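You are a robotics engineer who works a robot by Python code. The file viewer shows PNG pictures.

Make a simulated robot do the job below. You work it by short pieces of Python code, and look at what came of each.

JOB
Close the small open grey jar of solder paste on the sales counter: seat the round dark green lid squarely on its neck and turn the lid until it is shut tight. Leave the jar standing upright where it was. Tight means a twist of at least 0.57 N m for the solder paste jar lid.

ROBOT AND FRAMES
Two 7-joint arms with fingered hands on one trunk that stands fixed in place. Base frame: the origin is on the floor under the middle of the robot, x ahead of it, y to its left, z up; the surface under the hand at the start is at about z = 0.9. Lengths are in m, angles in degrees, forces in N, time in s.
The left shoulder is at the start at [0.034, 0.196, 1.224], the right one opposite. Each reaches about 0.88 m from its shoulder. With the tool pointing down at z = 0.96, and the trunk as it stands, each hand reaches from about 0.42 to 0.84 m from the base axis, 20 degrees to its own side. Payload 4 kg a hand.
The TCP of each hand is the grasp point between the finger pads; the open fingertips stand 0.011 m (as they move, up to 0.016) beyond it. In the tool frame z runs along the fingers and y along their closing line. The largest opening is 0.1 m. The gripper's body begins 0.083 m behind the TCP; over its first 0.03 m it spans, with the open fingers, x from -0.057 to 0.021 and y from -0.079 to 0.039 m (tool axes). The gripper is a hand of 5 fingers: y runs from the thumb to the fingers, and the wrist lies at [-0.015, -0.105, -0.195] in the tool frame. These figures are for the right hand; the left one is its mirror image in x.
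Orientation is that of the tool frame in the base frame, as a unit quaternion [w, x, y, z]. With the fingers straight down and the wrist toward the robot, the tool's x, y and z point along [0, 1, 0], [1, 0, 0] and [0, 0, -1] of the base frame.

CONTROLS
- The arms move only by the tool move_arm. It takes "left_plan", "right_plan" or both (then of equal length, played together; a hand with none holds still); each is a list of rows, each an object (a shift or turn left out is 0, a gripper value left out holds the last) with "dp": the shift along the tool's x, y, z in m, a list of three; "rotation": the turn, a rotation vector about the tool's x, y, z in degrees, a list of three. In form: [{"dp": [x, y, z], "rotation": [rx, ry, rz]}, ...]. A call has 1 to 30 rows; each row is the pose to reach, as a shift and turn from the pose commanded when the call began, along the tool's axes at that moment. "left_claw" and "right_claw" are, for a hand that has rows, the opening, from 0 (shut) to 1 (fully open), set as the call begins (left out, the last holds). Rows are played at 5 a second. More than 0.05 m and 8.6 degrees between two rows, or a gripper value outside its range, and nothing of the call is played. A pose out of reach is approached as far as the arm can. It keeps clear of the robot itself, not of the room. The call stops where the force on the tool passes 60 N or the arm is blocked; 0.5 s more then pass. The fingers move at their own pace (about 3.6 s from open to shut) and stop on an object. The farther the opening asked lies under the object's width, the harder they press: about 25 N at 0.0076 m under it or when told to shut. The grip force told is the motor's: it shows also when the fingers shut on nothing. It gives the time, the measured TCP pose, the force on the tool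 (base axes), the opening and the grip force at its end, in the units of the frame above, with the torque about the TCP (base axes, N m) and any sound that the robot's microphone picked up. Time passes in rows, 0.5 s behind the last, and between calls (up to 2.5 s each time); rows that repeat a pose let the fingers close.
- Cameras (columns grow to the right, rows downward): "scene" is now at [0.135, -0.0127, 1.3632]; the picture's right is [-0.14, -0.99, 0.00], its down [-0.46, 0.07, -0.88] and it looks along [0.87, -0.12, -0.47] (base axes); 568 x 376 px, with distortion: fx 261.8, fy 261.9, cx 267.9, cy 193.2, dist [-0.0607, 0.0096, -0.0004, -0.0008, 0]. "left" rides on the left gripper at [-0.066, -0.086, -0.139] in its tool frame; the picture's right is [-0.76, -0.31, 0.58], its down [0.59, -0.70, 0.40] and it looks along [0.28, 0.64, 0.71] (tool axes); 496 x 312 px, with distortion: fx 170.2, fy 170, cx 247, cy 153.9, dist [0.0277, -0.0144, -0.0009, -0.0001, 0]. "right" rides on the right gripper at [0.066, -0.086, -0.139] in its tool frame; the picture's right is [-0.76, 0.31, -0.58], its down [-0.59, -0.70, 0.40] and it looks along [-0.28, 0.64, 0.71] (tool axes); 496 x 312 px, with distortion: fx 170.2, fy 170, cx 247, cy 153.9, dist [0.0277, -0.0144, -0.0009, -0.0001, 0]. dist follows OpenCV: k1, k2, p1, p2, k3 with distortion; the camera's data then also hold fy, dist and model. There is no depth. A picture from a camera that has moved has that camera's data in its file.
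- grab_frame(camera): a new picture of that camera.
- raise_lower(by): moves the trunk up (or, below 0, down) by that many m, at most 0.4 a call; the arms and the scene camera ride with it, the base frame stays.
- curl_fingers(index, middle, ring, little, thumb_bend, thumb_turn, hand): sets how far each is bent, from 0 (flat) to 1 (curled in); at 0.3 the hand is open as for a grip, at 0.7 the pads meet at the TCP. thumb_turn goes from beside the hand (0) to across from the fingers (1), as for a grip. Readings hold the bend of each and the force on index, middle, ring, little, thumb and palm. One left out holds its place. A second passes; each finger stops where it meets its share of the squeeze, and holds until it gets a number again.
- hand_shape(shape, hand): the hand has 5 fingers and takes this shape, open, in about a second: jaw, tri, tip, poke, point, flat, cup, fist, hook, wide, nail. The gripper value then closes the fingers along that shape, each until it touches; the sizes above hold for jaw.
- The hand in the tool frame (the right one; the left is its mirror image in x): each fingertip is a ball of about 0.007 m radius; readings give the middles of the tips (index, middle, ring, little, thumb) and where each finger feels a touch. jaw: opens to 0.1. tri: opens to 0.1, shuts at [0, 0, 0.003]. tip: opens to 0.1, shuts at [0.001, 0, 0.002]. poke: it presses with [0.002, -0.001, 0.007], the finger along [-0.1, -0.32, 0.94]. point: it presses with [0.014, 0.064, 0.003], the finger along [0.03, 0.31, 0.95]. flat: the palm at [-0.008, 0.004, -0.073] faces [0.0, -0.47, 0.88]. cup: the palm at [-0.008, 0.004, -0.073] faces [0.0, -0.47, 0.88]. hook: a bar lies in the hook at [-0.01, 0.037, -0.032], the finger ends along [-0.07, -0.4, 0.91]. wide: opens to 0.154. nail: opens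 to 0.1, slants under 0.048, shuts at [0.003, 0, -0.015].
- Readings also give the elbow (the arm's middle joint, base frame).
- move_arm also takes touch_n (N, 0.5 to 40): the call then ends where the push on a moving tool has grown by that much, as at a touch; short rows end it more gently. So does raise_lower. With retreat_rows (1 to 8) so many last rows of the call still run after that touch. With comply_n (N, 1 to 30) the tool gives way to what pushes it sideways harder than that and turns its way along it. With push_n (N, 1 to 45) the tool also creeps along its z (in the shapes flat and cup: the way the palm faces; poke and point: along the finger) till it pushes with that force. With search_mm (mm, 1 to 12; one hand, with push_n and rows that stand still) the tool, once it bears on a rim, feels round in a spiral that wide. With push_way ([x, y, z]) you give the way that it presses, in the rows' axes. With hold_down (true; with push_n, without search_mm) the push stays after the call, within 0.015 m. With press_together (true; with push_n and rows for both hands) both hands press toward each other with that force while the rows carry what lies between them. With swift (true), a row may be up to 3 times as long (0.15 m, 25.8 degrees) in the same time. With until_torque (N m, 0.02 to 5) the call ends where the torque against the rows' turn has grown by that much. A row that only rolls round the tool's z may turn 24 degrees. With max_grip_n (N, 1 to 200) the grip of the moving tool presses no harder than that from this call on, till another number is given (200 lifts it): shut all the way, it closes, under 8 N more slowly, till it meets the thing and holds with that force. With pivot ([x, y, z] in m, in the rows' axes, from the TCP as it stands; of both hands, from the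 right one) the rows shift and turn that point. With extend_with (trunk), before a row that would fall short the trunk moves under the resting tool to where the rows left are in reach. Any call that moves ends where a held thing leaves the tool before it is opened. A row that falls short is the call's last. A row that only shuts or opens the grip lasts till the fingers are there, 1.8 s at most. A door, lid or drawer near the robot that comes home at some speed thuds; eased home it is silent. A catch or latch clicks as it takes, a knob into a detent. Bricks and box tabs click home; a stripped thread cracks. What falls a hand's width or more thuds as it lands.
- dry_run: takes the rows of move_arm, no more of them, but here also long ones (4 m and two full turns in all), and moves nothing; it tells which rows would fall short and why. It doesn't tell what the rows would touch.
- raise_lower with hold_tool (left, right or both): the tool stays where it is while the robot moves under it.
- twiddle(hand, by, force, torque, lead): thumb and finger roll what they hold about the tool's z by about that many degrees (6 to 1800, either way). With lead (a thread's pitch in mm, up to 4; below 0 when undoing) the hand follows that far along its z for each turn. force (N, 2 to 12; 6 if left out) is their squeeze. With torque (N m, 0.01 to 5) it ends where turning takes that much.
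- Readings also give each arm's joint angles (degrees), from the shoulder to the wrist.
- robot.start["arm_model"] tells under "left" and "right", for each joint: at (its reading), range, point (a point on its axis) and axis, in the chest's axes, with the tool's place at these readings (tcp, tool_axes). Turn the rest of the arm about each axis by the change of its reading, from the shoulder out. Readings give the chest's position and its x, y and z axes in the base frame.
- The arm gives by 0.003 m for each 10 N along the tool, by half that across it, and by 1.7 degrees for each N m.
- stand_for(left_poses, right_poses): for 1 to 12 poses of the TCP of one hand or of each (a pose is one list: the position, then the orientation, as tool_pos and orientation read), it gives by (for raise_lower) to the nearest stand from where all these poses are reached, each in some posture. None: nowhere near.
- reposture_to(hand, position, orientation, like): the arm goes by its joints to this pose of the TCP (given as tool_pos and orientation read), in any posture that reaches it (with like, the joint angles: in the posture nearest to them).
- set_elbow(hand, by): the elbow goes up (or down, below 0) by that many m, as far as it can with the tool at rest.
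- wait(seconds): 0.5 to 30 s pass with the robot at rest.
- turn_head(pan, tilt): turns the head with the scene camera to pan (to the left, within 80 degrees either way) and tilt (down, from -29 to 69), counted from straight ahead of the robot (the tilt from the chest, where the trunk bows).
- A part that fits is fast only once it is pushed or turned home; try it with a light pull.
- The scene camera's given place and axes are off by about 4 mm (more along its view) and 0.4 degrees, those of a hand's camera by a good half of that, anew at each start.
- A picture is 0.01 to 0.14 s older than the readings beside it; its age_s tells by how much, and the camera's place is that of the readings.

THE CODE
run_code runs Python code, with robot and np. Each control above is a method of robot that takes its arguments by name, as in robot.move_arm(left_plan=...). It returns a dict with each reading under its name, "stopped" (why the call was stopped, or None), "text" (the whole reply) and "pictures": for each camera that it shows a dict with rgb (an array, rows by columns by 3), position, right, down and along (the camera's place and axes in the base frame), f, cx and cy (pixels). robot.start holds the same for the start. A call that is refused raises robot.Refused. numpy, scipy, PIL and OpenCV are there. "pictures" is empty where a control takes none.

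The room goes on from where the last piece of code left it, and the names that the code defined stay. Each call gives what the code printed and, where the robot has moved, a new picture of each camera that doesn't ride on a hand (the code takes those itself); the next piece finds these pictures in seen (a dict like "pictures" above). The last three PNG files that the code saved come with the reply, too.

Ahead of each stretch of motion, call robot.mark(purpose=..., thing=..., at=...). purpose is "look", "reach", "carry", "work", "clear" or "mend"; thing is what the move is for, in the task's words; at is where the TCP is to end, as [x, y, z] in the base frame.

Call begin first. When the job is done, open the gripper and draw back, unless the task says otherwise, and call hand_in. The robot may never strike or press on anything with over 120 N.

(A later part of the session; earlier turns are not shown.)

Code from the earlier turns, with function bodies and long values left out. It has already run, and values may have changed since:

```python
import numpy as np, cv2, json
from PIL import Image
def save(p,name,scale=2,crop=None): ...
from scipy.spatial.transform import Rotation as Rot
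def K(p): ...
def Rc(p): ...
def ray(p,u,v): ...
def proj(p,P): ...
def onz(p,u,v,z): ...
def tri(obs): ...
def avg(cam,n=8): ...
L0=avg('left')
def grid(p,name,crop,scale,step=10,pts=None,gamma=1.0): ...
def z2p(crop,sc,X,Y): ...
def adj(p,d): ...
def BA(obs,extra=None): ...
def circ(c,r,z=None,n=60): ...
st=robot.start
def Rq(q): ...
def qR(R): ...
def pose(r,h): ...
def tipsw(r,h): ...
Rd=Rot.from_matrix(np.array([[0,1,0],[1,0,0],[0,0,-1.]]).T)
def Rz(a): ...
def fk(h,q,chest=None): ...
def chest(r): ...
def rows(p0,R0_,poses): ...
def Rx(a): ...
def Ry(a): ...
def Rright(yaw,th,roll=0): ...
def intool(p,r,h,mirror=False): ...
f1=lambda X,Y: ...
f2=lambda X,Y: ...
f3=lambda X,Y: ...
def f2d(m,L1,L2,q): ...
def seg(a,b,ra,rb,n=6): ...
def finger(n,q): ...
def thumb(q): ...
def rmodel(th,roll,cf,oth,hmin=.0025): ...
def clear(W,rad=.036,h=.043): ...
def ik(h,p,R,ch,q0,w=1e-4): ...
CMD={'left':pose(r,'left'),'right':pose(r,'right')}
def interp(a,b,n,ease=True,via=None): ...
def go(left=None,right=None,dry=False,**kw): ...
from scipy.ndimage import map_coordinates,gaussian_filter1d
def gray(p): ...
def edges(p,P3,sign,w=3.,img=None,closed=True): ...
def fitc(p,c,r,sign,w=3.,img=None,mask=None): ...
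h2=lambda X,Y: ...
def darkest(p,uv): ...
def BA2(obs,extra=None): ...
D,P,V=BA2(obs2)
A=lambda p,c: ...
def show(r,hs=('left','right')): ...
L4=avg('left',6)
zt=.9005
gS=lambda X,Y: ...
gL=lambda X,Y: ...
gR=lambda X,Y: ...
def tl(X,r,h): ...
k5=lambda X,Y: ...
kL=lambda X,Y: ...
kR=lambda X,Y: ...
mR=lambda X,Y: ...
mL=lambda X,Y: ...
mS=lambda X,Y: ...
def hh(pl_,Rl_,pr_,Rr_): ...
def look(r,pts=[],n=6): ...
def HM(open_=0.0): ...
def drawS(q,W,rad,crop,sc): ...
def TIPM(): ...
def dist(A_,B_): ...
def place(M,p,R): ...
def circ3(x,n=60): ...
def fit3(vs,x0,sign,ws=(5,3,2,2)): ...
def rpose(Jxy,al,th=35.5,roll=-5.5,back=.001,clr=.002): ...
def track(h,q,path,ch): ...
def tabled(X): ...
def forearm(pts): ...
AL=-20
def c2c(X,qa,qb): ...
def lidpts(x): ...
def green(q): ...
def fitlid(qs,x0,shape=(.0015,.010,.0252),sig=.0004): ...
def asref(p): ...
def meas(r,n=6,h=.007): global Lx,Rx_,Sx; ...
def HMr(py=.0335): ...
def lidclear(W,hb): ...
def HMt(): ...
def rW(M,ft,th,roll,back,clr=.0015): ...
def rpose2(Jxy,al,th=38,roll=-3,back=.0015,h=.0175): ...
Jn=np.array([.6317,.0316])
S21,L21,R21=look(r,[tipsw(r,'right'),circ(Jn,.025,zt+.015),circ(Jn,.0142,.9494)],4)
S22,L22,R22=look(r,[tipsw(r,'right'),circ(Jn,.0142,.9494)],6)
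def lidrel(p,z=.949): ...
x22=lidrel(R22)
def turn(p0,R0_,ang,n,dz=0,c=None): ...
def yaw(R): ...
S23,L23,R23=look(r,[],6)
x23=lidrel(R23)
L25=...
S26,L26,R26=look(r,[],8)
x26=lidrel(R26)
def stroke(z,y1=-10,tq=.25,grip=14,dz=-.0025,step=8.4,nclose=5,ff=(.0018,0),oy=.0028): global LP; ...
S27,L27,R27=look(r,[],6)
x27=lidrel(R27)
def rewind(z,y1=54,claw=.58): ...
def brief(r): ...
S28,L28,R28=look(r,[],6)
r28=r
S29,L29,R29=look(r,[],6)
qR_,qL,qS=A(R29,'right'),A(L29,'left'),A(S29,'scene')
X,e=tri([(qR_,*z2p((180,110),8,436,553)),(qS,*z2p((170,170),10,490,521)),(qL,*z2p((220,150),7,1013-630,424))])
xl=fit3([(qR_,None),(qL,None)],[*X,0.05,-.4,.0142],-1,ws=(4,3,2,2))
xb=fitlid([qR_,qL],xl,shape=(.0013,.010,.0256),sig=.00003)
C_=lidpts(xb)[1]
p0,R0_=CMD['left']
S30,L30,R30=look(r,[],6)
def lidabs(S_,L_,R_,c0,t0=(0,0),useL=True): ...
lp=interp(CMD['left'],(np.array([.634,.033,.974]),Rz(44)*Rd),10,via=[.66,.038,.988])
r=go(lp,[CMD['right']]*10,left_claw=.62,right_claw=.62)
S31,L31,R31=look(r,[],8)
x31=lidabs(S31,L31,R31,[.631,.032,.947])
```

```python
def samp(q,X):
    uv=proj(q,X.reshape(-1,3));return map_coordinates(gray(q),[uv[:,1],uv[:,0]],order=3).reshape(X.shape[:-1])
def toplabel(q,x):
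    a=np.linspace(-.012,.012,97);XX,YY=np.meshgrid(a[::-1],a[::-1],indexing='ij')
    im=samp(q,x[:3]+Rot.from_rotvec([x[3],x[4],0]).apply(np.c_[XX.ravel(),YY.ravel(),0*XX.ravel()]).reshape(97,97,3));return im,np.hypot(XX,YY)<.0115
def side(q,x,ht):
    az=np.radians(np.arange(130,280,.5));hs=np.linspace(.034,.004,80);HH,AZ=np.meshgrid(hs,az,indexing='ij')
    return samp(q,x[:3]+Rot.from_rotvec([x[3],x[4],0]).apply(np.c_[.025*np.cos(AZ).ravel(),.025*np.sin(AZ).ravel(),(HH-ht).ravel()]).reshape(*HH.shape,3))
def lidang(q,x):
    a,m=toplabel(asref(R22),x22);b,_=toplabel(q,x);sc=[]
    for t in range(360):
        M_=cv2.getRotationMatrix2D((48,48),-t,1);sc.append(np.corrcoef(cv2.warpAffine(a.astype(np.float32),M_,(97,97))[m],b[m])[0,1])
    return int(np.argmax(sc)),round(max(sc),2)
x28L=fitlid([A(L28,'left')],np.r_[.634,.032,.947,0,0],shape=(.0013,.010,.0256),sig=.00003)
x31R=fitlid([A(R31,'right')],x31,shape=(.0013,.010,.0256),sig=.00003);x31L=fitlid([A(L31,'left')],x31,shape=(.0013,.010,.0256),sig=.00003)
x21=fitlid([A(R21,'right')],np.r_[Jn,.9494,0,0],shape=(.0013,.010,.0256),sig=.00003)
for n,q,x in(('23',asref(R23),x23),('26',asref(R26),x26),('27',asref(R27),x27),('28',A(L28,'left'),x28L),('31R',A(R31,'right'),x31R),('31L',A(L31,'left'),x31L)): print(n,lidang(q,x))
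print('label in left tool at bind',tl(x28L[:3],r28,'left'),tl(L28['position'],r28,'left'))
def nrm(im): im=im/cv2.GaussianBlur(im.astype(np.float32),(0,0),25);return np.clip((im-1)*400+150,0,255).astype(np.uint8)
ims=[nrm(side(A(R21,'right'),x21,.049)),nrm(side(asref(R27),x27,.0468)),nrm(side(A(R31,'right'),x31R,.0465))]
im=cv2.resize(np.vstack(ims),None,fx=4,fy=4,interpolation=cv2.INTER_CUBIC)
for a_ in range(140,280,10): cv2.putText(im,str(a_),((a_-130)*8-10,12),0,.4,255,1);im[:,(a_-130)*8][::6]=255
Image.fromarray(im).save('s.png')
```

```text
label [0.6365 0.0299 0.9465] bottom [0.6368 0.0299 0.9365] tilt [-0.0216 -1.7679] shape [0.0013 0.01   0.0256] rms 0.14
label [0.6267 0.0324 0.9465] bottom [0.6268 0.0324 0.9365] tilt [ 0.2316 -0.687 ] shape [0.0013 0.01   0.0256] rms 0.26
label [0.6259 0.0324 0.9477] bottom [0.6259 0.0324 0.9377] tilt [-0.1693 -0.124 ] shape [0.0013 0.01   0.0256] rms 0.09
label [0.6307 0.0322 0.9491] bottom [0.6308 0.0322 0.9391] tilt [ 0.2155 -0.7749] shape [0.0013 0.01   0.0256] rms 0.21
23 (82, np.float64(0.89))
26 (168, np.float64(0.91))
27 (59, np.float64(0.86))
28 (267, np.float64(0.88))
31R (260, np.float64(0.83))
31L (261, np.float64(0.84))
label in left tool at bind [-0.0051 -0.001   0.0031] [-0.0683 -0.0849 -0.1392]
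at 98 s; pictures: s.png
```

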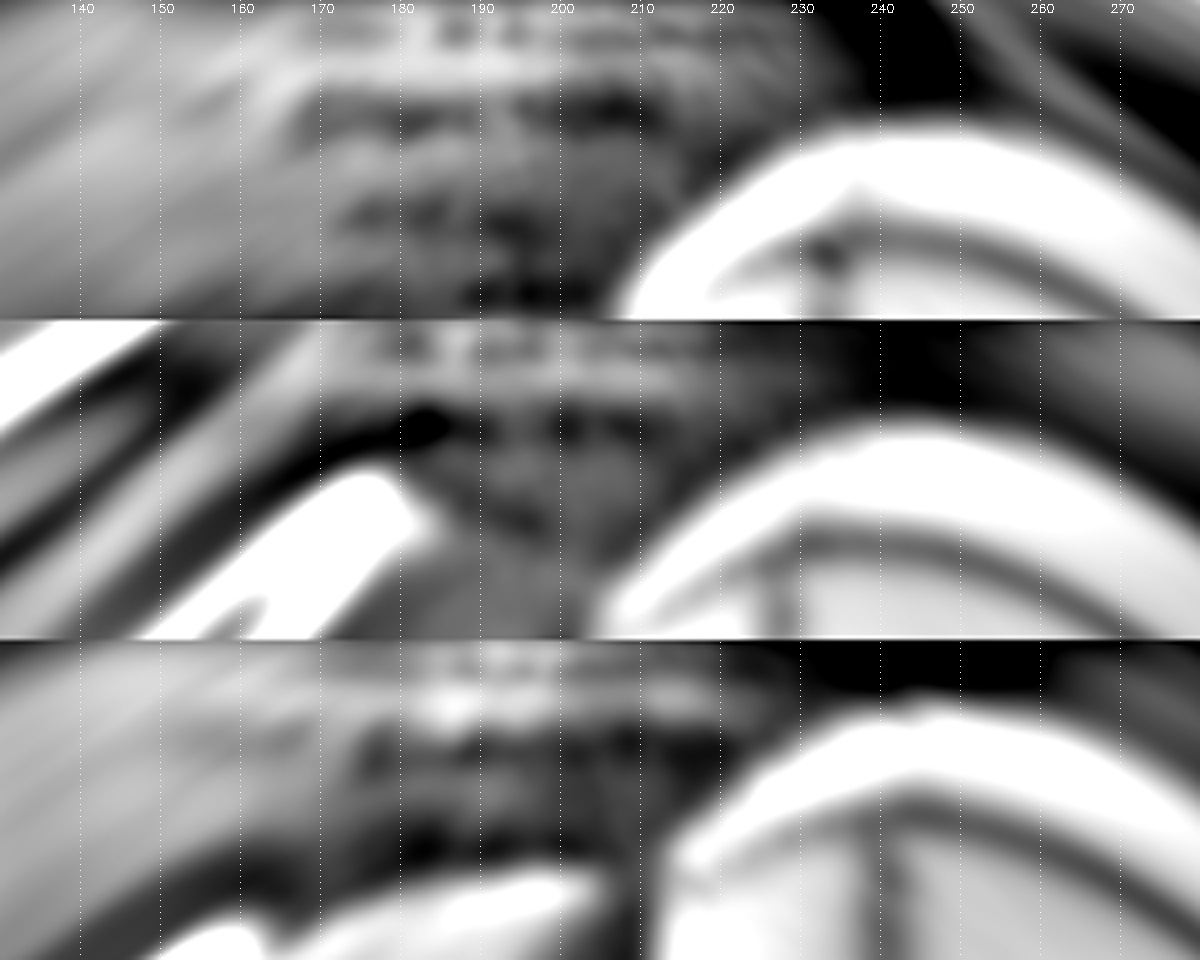

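```python
CMD['right']=pose(r,'right')
Jn=np.array([.6263,.0324]);Cc=Jn.copy()
gr=rpose2(Jn-Rz(AL).apply([.0018,0,0])[:2],AL,36.5,-4.5,.0015,.0168)
robot.mark(purpose='mend',thing='round dark green lid: deeper grip',at=[.627,.033,.9455])
rp=interp(CMD['right'],gr,5);rp+=[gr]*4
RL_=Rz(40)*Rd;pL=np.r_[Jn,.9455]+RL_.apply([0,.001,0])
lp=interp(CMD['left'],(pL+[0,0,.003],RL_),6,via=pL+[0,0,.024])+[(pL+[0,0,z],RL_) for z in(.002,.001,0)]
r=go(lp,rp,touch_n=3.);show(r);print(tipsw(r,'right')-[*Jn,zt])
S32,L32,R32=look(r,[],6);r32=r
LN=dict(position=np.array([-.066,-.086,-.139]),**dict(zip(('right','down','along'),Rc(intool(L0,st,'left')))))
def lidtool(Lp):
    q=dict(Lp);q['position']=Rd.apply(LN['position'])
    for k in('right','down','along'): q[k]=Rd.apply(LN[k])
    q=adj(q,D['left']);cc,_,_=fitc(q,[-.001,-.001,-.001],.0142,-1,5)
    import io,contextlib
    with contextlib.redirect_stdout(io.StringIO()): x=fitlid([q],np.r_[cc,0,0],shape=(.0013,.010,.0256),sig=.00003)
    return Rd.inv().apply(x[:3]),np.degrees(x[3:5]).round(1),lidang(q,x)
for n,p in(('4',L4),('23',L23),('25',L25),('27',L27),('28',L28),('now',L32)): print(n,*lidtool(p))
```

```text
left meas-goal [-0.0003 -0.002   0.0065] [-0.1108  0.3045  0.0977]
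right meas-goal [-0.0012  0.0004 -0.0007] [ 0.2227 -0.2602  0.1055]
time_s: 100.5
left_tool_pos: [0.6268, 0.031, 0.952]
left_orientation: [-0.002, 0.422, 0.907, -0.002]
left_contact_force: [1.6, 1.1, 0.1]
left_ft_torque: [-0.03, 0.06, 0.04]
left_finger_gap: 0.061
left_gripper_force: 0.0
left_shape: tri
left_bend: [0.46, 0.45, 0.94, 0.96, 0.45, 1.0]
left_finger forces: [0.0, 0.1, 0.1, 0.1, 0.1, 0.1]
left_fingertips: [[-0.0086, 0.0377, 0.0037], [0.0097, 0.0382, 0.0038], [0.0244, -0.0164, -0.041], [0.0329, -0.0157, -0.0493], [0.0, -0.0385, 0.0035]]
left_touch: [-, -, -, -, [0.001, -0.0565, -0.0141]]
left_joint angles: [105.3, 14.9, -99.4, 83.4, 64.8, -95.6, 107.4]
left_elbow: [0.3891, 0.2551, 1.1725]
right_tool_pos: [0.624, 0.0292, 0.9166]
right_orientation: [-0.244, 0.709, 0.541, 0.381]
right_contact_force: [-1.2, -0.9, 0.3]
right_ft_torque: [0.06, -0.1, -0.01]
right_finger_gap: 0.058
right_gripper_force: 0.1
right_shape: tip
right_bend: [0.45, 0.91, 0.94, 0.96, 0.44, 1.0]
right_finger forces: [0.1, 0.0, 0.0, 0.2, 0.0, 0.0]
right_fingertips: [[0.0007, 0.0386, 0.0032], [-0.0091, -0.0116, -0.0329], [-0.0229, -0.0176, -0.0414], [-0.0328, -0.0167, -0.0476], [0.0001, -0.0393, 0.0035]]
right_touch: [-, -, -, -, [0.0153, -0.0272, -0.0651]]
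right_joint angles: [56.0, 31.6, -57.7, 106.7, 21.5, -52.4, 104.1]
right_elbow: [0.2936, -0.3542, 0.9418]
left joints allow a turn about the tool's z of: [170.0, -70.0]
right joints allow a turn about the tool's z of: [10.0, -210.0]
chest position: [0.0311, -0.0007, 1.1264]
stopped in row 7 (left hand): the force on the tool changed by as much as was asked (hand on the other arm); the commanded pose now lies on the row's line, as far along as the tool got
[[ 0.0355 -0.0118  0.0173]
 [-0.0236 -0.03    0.0274]
 [-0.0334 -0.0427  0.021 ]
 [-0.0354 -0.0534  0.0167]
 [-0.0388  0.0111  0.0115]]
4 [-0.0008 -0.0007  0.0008] [-1.2 -2.1] (70, np.float64(0.91))
23 [-0.0002 -0.0004  0.0011] [-0.9 -3.2] (71, np.float64(0.89))
25 [-0.004  -0.0014  0.0008] [ 2.6 -4.3] (336, np.float64(0.72))
27 [-0.0023 -0.0029  0.0015] [-1.  -2.7] (49, np.float64(0.8))
28 [-0.0027 -0.002   0.003 ] [-0.5 -1.9] (285, np.float64(0.88))
now [0.0018 0.002  0.0048] [-0.1 -0.7] (301, np.float64(0.91))
at 100 s; pictures: scene, l.png, r.png, s.png
```

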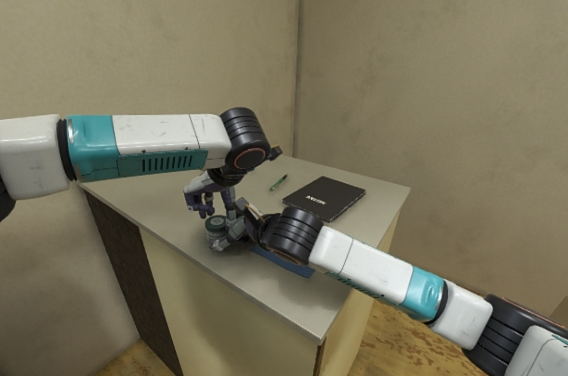

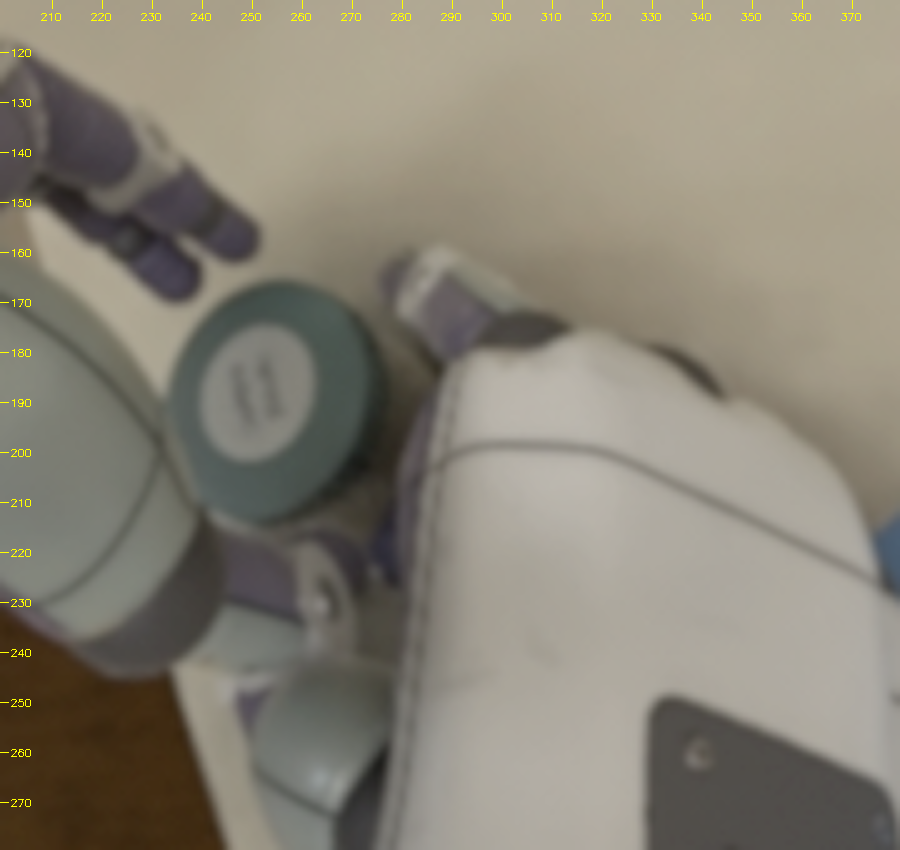

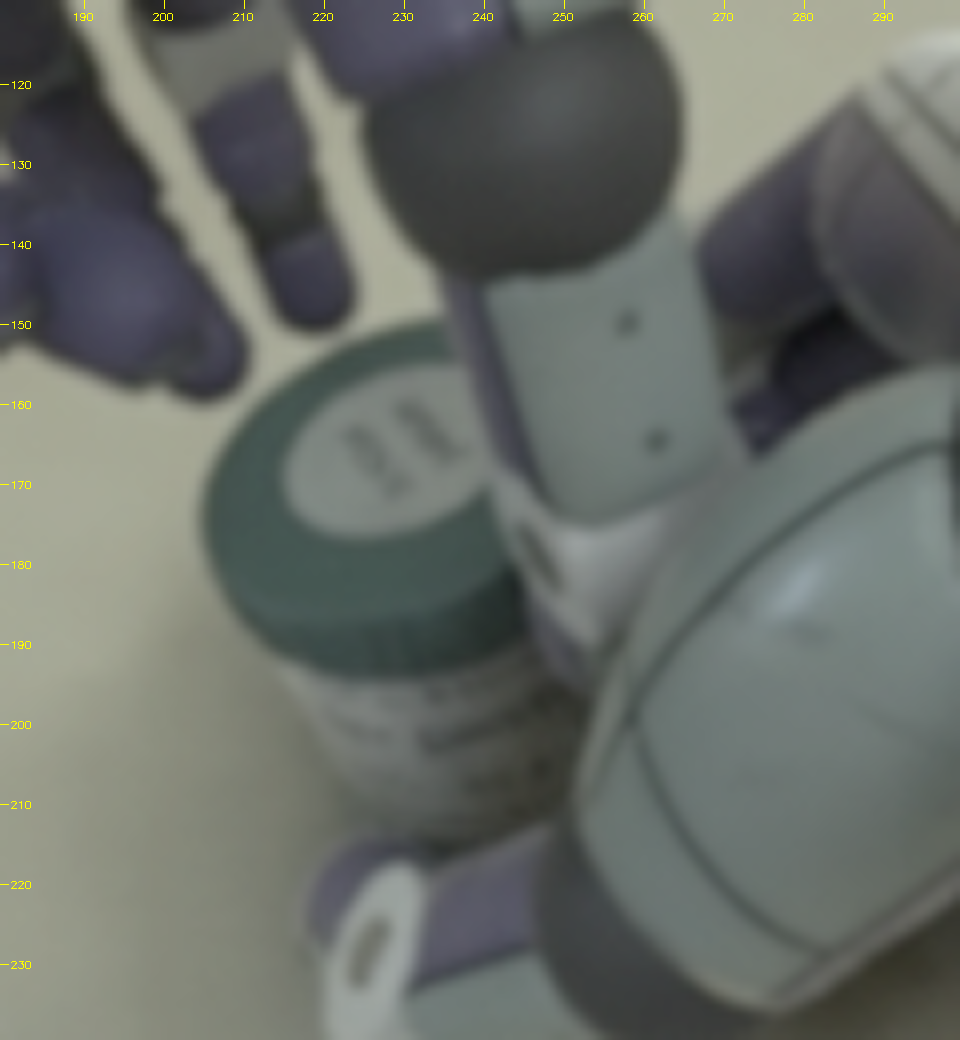

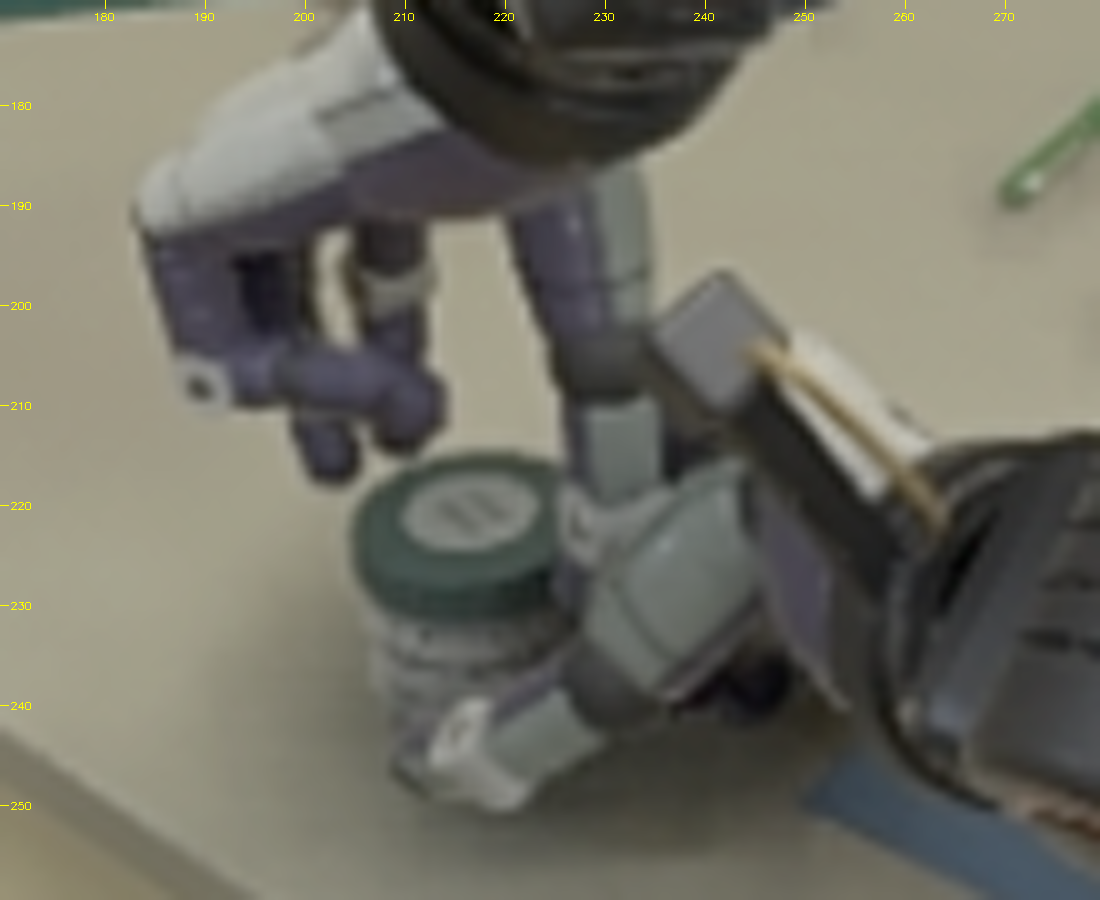

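```python
def Lmod(o):
    M=HM(o+.005);M[24:42]=np.array(seg([.002,-.036,-.085],[0,-.047,-.049],.018,.0105)+seg([0,-.047,-.049],[0,-.0445-.25*o,-.014],.0085,.0095)+seg([0,-.0445-.25*o,-.014],[0,-.033-o/2,.004],.0098,.008))
    return np.vstack([M,[[0,-.037-o/2,.009,.004]]])*[-1,1,1,1]
def Rmod(o):
    M=HMt();M[24:42]=np.array(seg([.002,-.036,-.085],[0,-.047,-.049],.018,.0105)+seg([0,-.047,-.049],[0,-.040-.3*o,-.014],.0085,.0095)+seg([0,-.040-.3*o,-.014],[0,-.027-o/2,.003],.0105,.008))
    M[6:12]=np.array(seg([.0055,.036+.2*o,-.0355],[0,.027+o/2,.0035],.009,.0075))
    return np.vstack([M,[[.003,-.038,-.069,.017]]])
pr_,Rr_=pose(r,'right');pl_,Rl0=pose(r,'left')
print('now',dist(place(Lmod(.011),pl_,Rl0),place(Rmod(.024),pr_,Rr_)))
lab=pl_+Rl0.apply([.0018,.002,.0048]);print(lab)
for y in range(40,-26,-5):
    Q=Rz(y)*Rd;p_=lab-Q.apply([0,-.002,-.0015]);p2=lab-Q.apply([0,-.0035,-.002])
    print(y,*[(round(d[0]*1000,1),int(d[1]),int(d[2])) for d in(dist(place(Lmod(.008),p_,Q),place(Rmod(.024),pr_+[0,0,.0007],Rr_)),dist(place(Lmod(0),p2,Q),place(Rmod(0),pr_+[0,0,.0007],Rr_)))])
```

```text
now (np.float64(-0.0010280497284727817), np.int64(36), np.int64(93))
[0.6271 0.0337 0.9472]
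40 (np.float64(1.6), 36, 93) (np.float64(5.1), 36, 93)
35 (np.float64(1.5), 36, 93) (np.float64(5.0), 36, 93)
30 (np.float64(2.3), 36, 93) (np.float64(5.6), 36, 93)
25 (np.float64(3.9), 36, 93) (np.float64(6.9), 36, 93)
20 (np.float64(6.1), 36, 93) (np.float64(6.2), 93, 36)
15 (np.float64(6.0), 93, 33) (np.float64(4.7), 93, 36)
10 (np.float64(5.2), 93, 34) (np.float64(3.7), 93, 36)
5 (np.float64(5.0), 93, 36) (np.float64(3.2), 93, 36)
0 (np.float64(4.8), 93, 36) (np.float64(3.3), 93, 37)
-5 (np.float64(4.1), 11, 9) (np.float64(3.8), 93, 37)
-10 (np.float64(2.0), 11, 9) (np.float64(2.9), 11, 8)
-15 (np.float64(-0.4), 11, 8) (np.float64(0.2), 11, 8)
-20 (np.float64(-2.9), 11, 8) (np.float64(-2.3), 11, 8)
-25 (np.float64(-4.8), 11, 8) (np.float64(-4.5), 11, 8)
at 100 s; pictures: none, as the robot has not moved
```

```python
Q=Rz(28)*Rd;pL=lab-Q.apply([0,-.002,-.0015])
lp=interp(CMD['left'],(pL+[0,0,.005],Q),3,ease=False)+[(pL+[0,0,z],Q) for z in(.003,.0015,0)]
g_=(CMD['right'][0]+[0,0,.0007],CMD['right'][1]);rp=[g_]*6
r=go(lp,rp,left_claw=.585,touch_n=3.5);brief(r)
S33,L33,R33=look(r,[],6);r33=r
print(*lidtool(L33));x33=lidabs(S33,L33,R33,[*Jn,.947]);print(tipsw(r,'right')-[*x33[:2],zt])
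```

```text
left meas-goal [-0.0007 -0.0002 -0.0006] [-0.118  -0.1964 -0.2616]
right meas-goal [-0.0003  0.0001 -0.0004] [ 0.0349  0.2148 -0.0716]
t 102.3 stopped None yaw 27.7 []
   left tool_pos=[0.6282, 0.0344, 0.9451] contact_force=[0.4, 0.0, 0.4] ft_torque=[0.01, 0.0, 0.03] finger forces=[0.0, 0.1, 0.0, 0.1, 0.0, 0.0] touch=None
   right tool_pos=[0.6237, 0.0293, 0.9169] contact_force=[0.0, 0.0, 0.5] ft_torque=[0.0, 0.01, 0.0] finger forces=[0.0, 0.0, 0.0, 0.1, 0.1, 0.1] touch=None
[ 0.0005 -0.001  -0.0011] [ 0.6 -0.3] (108, np.float64(0.86))
label [0.6444 0.0433 0.9247] bottom [0.6442 0.0464 0.9152] tilt [18.4761  1.2848] shape [0.0013 0.01   0.0256] rms 0.72
label [0.6385 0.0398 0.9318] bottom [0.6365 0.0426 0.9224] tilt [16.3321 11.3491] shape [0.0013 0.01   0.0256] rms 0.79
[[ 0.023  -0.0191  0.0175]
 [-0.036  -0.0373  0.0278]
 [-0.0459 -0.05    0.0214]
 [-0.048  -0.0607  0.0171]
 [-0.0506  0.003   0.0126]]
at 102 s; pictures: scene, l.png, r.png, s.png
```

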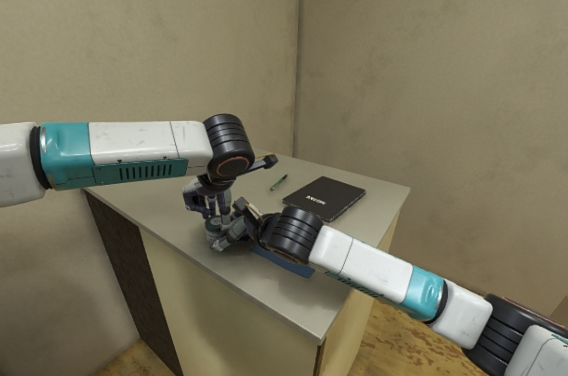

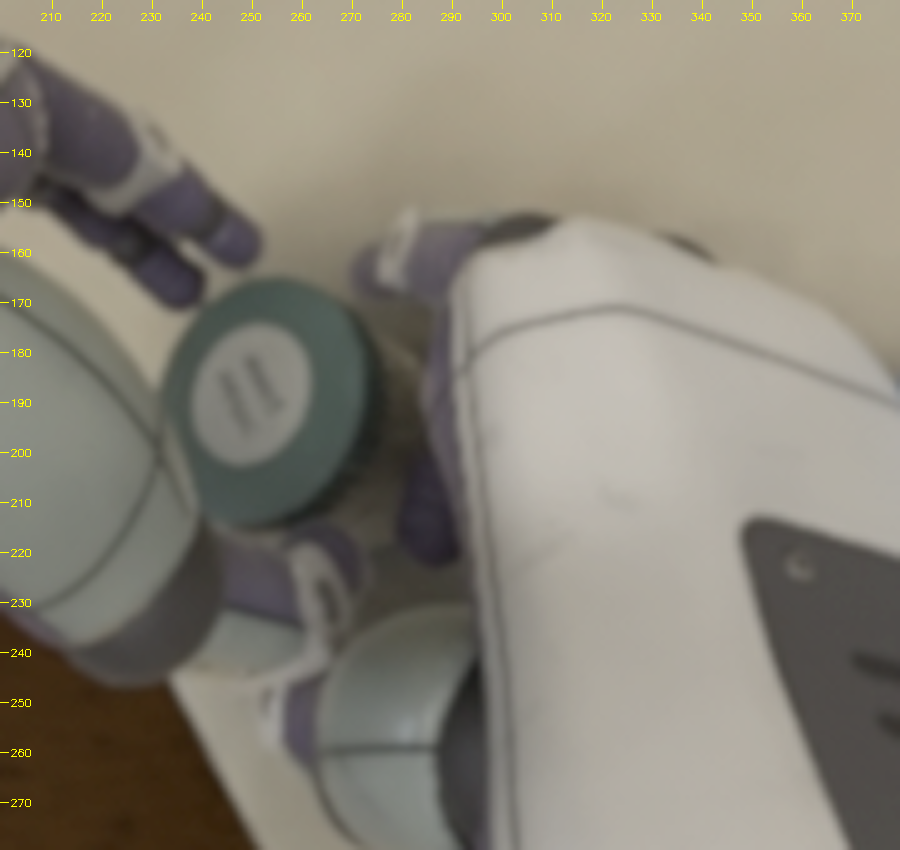

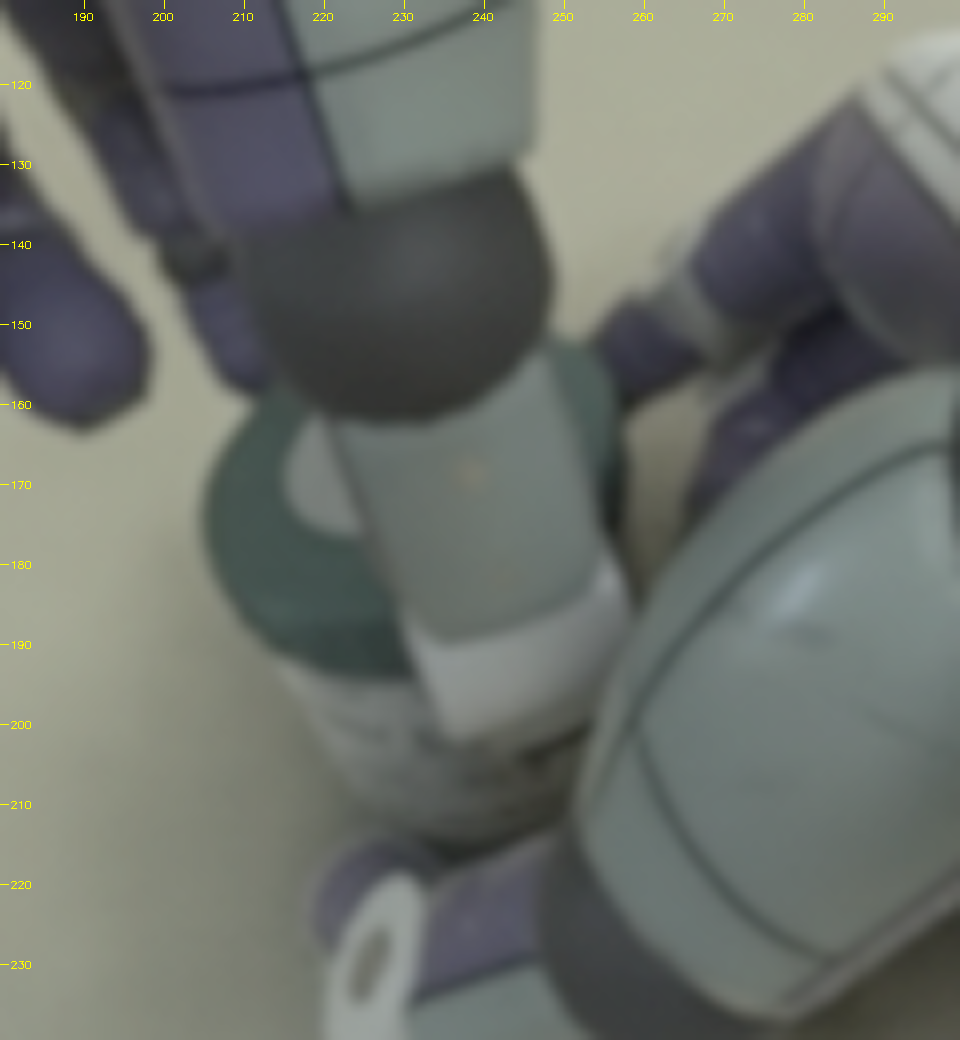

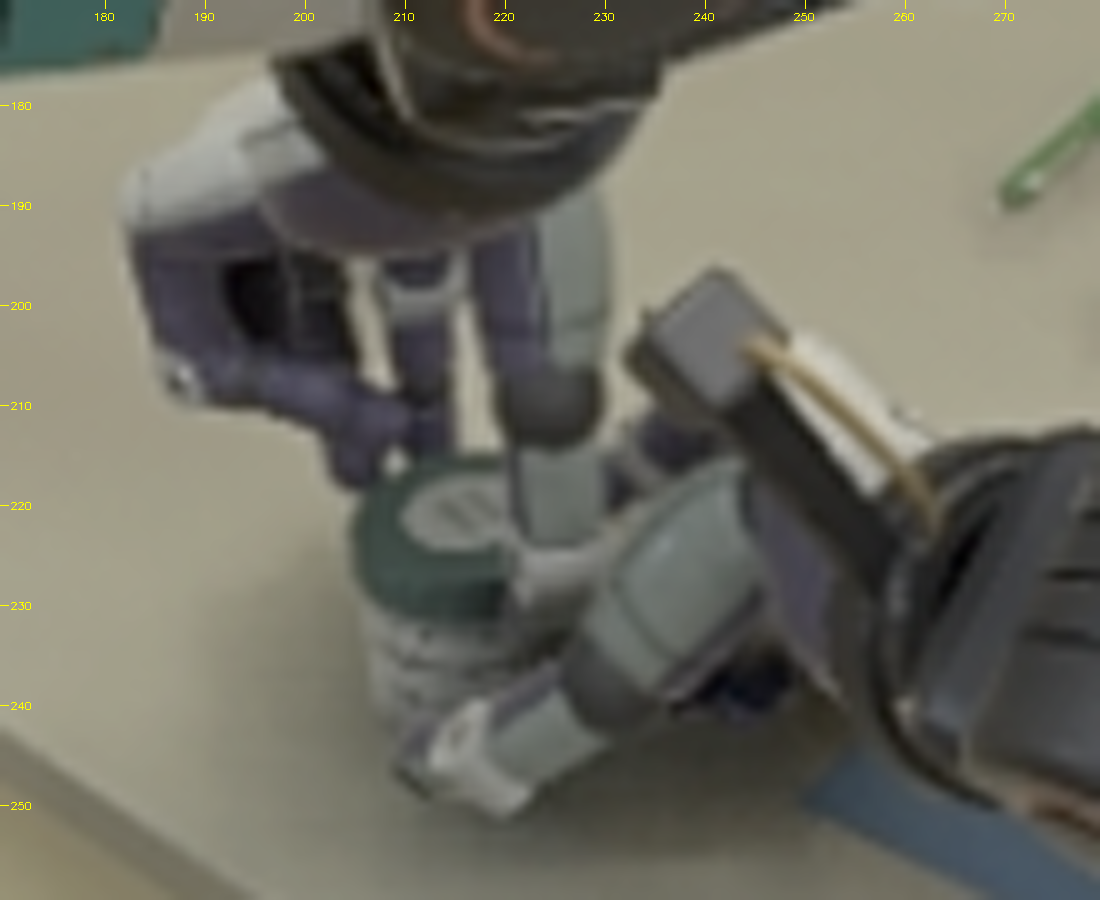

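```python
p0,Q=CMD['left'];p1=p0+Q.apply([.001,.002,.0016]);p2=p1+Q.apply([0,.001,.0035])
lp=[(p1,Q)]*8+interp((p1,Q),(p2,Q),3,ease=False)
g_=(CMD['right'][0]+[.0015,0,0],CMD['right'][1]);rp=[g_]*11
robot.mark(purpose='work',thing='round dark green lid: tighten it',at=[float(x) for x in p2])
r=go(lp,rp,left_claw=0.,right_claw=0.,max_grip_n=25);show(r)
S34,L34,R34=look(r,[],6);r34=r;print(*lidtool(L34))
```

```text
left meas-goal [-0.0009 -0.0006  0.0041] [-0.3735 -0.1766 -0.2616]
right meas-goal [ 0.0009 -0.0014 -0.0002] [ 0.0786  0.2429 -0.1529]
time_s: 105.0
left_tool_pos: [0.6302, 0.0363, 0.9447]
left_orientation: [0.003, 0.517, 0.856, -0.002]
left_contact_force: [-3.1, -1.3, 5.8]
left_ft_torque: [-0.06, 0.04, 0.04]
left_finger_gap: 0.0367
left_gripper_force: 25.4
left_shape: tri
left_bend: [0.55, 0.55, 1.0, 1.0, 0.55, 1.0]
left_finger forces: [13.0, 11.8, 0.1, 0.0, 28.0, 0.0]
left_fingertips: [[-0.0106, 0.0256, 0.0036], [0.0099, 0.025, 0.0036], [0.023, -0.0196, -0.054], [0.0316, -0.0169, -0.0618], [0.0003, -0.0339, 0.0029]]
left_touch: [[-0.0092, 0.0221, 0.0041], [0.0078, 0.0221, 0.0037], -, -, [0.0015, -0.0289, 0.0031]]
left_joint angles: [104.4, 19.6, -99.3, 88.4, 61.3, -88.0, 98.2]
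left_elbow: [0.382, 0.2857, 1.1688]
right_tool_pos: [0.6264, 0.0278, 0.9171]
right_orientation: [-0.245, 0.71, 0.539, 0.38]
right_contact_force: [1.9, 1.1, 0.9]
right_ft_torque: [0.01, 0.06, 0.0]
right_finger_gap: 0.0354
right_gripper_force: 21.7
right_shape: tip
right_bend: [0.54, 1.0, 1.0, 1.0, 0.55, 1.0]
right_finger forces: [19.5, 0.1, 0.1, 0.1, 17.6, 0.0]
right_fingertips: [[-0.0001, 0.0263, 0.0034], [-0.0077, -0.0163, -0.0466], [-0.0231, -0.0204, -0.0527], [-0.0319, -0.0182, -0.0607], [0.0009, -0.028, 0.0037]]
right_touch: [[0.001, 0.0215, 0.0007], -, -, -, [0.0006, -0.0243, 0.0028]]
right_joint angles: [56.2, 31.4, -57.8, 106.2, 22.0, -52.3, 103.8]
right_elbow: [0.2975, -0.3536, 0.9406]
left joints allow a turn about the tool's z of: [150.0, -80.0]
right joints allow a turn about the tool's z of: [10.0, -230.0]
chest position: [0.0306, -0.0008, 1.1265]
[-0.     -0.0022 -0.0028] [ 0.7 -0.3] (292, np.float64(0.85))
at 105 s; pictures: scene, l.png, r.png, s.png
```

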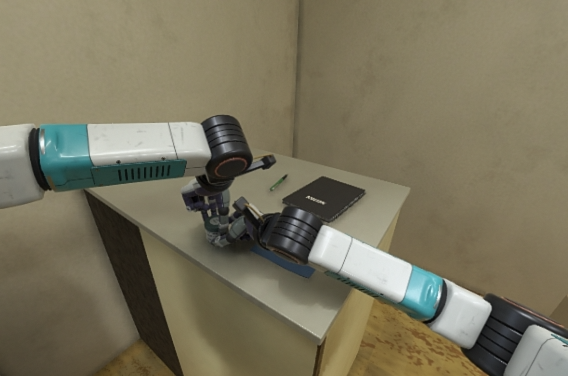

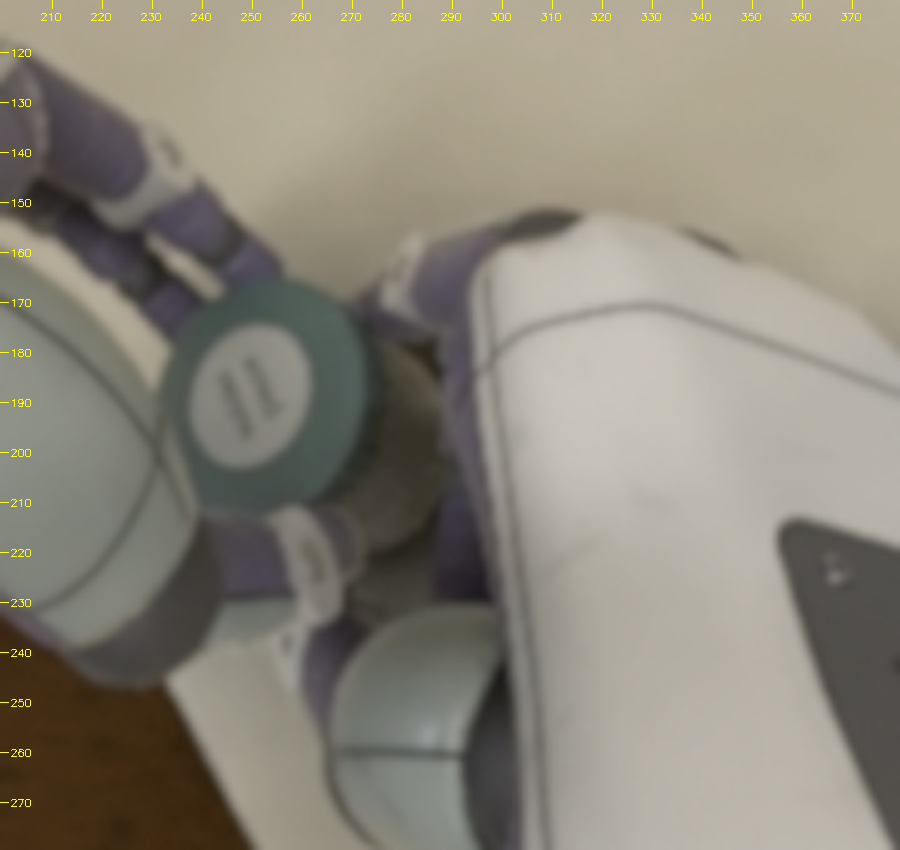

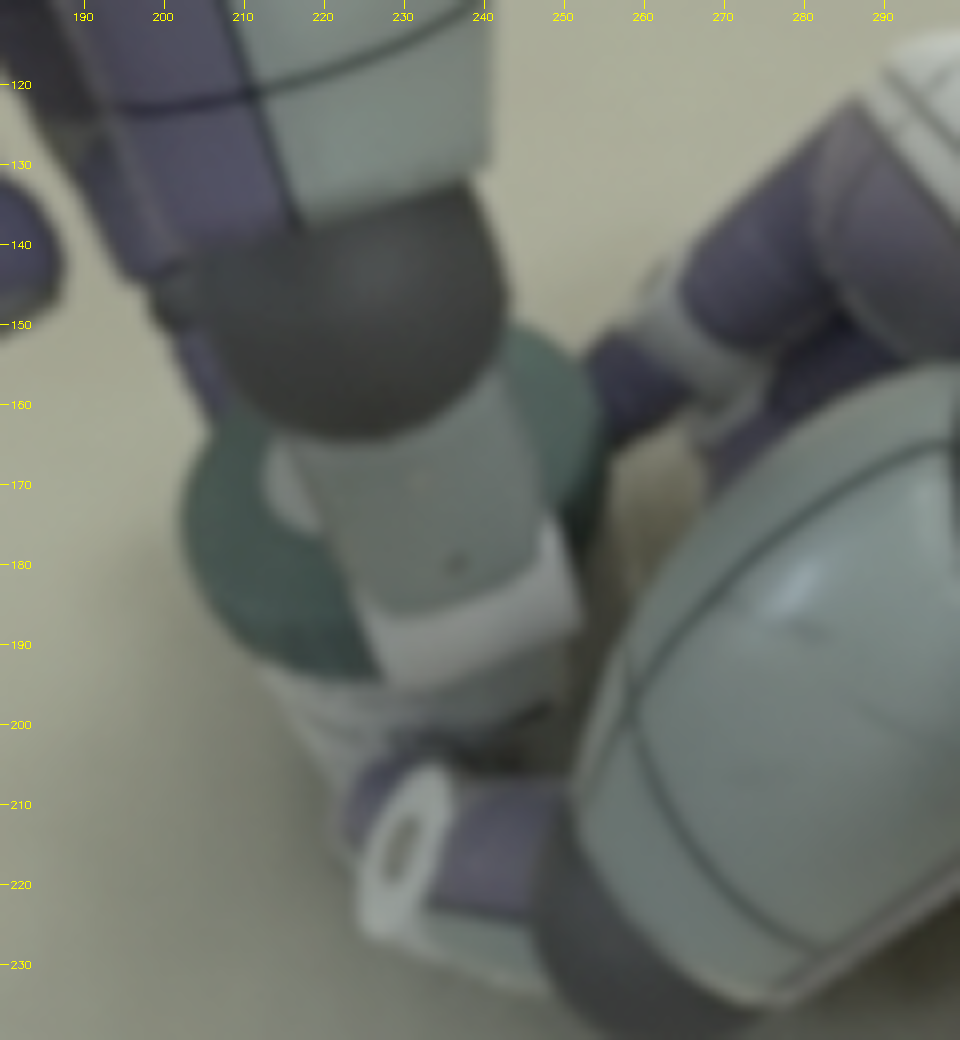

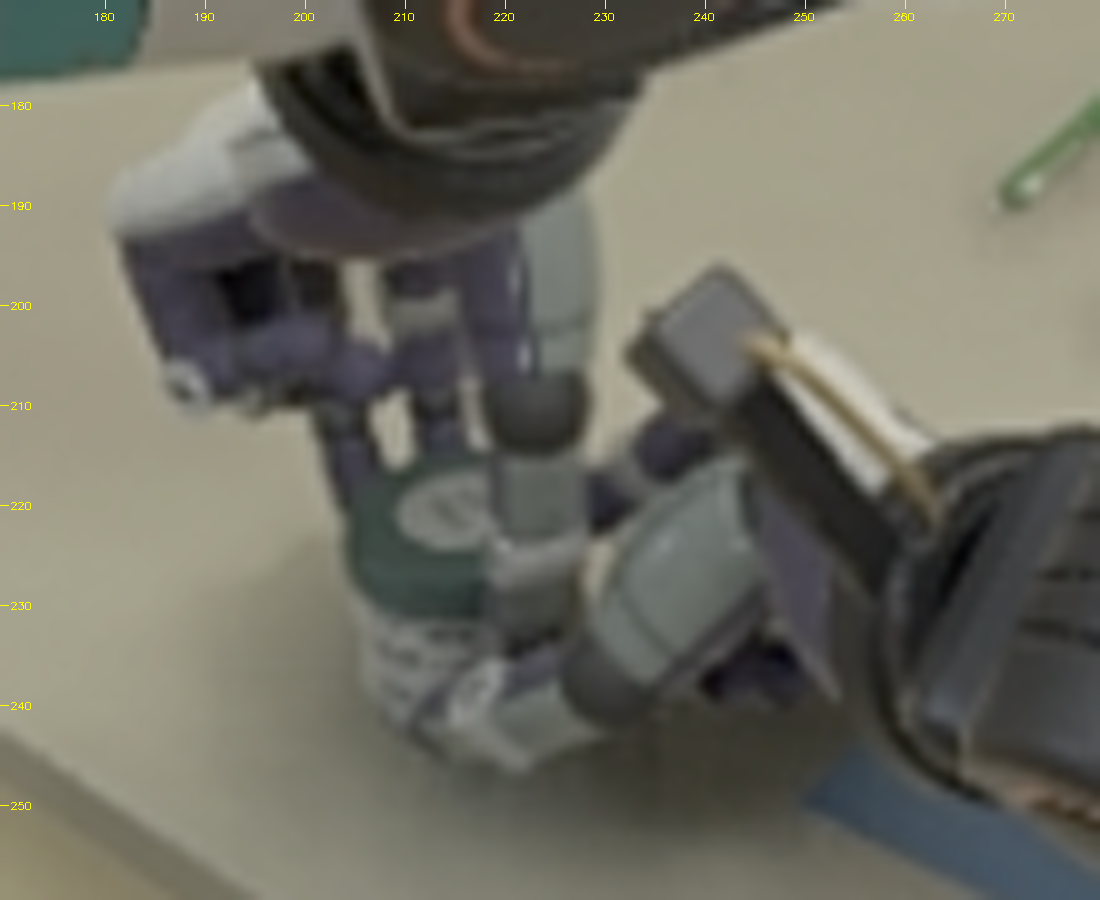

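```python
p0,Q=CMD['left'];p1=p0+Q.apply([0,-.0018,.001]);Ct=(p1+Q.apply([0,-.003,0]))[:2]
lp=interp(CMD['left'],(p1,Q),2)+turn(p1,Q,-12,8,dz=-.0003,c=Ct)
r=go(lp,until_torque=.68);show(r);print('yaw',yaw(pose(r,'left')[1]))
S35,L35,R35=look(r,[],4);r35=r;print(*lidtool(L35))
```

```text
left meas-goal [0.0002 0.0007 0.0052] [-0.4364 -0.3887  0.6728]
time_s: 107.4
left_tool_pos: [0.6299, 0.0362, 0.9445]
left_orientation: [0.005, 0.597, 0.802, -0.001]
left_contact_force: [-0.5, 2.2, 9.0]
left_ft_torque: [-0.09, 0.07, 0.4]
left_finger_gap: 0.0367
left_gripper_force: 25.2
left_shape: tri
left_bend: [0.54, 0.55, 1.0, 1.0, 0.55, 0.98]
left_finger forces: [14.4, 15.1, 0.0, 0.0, 29.6, 0.0]
left_fingertips: [[-0.009, 0.0263, 0.0038], [0.0088, 0.025, 0.0042], [0.0231, -0.0208, -0.0542], [0.0318, -0.017, -0.0628], [-0.0038, -0.033, 0.0037]]
left_touch: [[-0.0084, 0.0216, 0.0035], [0.0076, 0.0207, 0.0039], -, -, [-0.0032, -0.0293, 0.0028]]
left_joint angles: [104.8, 23.0, -99.7, 91.8, 60.3, -81.2, 89.9]
left_elbow: [0.3756, 0.3027, 1.1702]
right_tool_pos: [0.6266, 0.0285, 0.917]
right_orientation: [-0.243, 0.713, 0.536, 0.382]
right_contact_force: [1.1, -2.7, 0.5]
right_ft_torque: [0.03, -0.03, -0.36]
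right_finger_gap: 0.0345
right_gripper_force: 25.2
right_shape: tip
right_bend: [0.54, 1.0, 1.0, 1.0, 0.55, 1.0]
right_finger forces: [24.3, 0.0, 0.0, 0.0, 22.9, 0.1]
right_fingertips: [[0.0009, 0.0251, 0.0042], [-0.008, -0.0148, -0.0493], [-0.0223, -0.0195, -0.0552], [-0.0322, -0.0165, -0.0629], [0.002, -0.0296, 0.0026]]
right_touch: [[0.0008, 0.022, 0.0032], -, -, -, [0.001, -0.0241, 0.0031]]
right_joint angles: [55.9, 31.4, -57.6, 106.4, 21.1, -52.8, 104.4]
right_elbow: [0.2979, -0.3517, 0.9403]
left joints allow a turn about the tool's z of: [140.0, -90.0]
chest position: [0.0307, -0.0008, 1.1268]
yaw 16.673968390162432
[-0.0015 -0.0019 -0.0032] [ 0.9 -0. ] (103, np.float64(0.81))
at 107 s; pictures: scene, l.png, r.png, s.png
```

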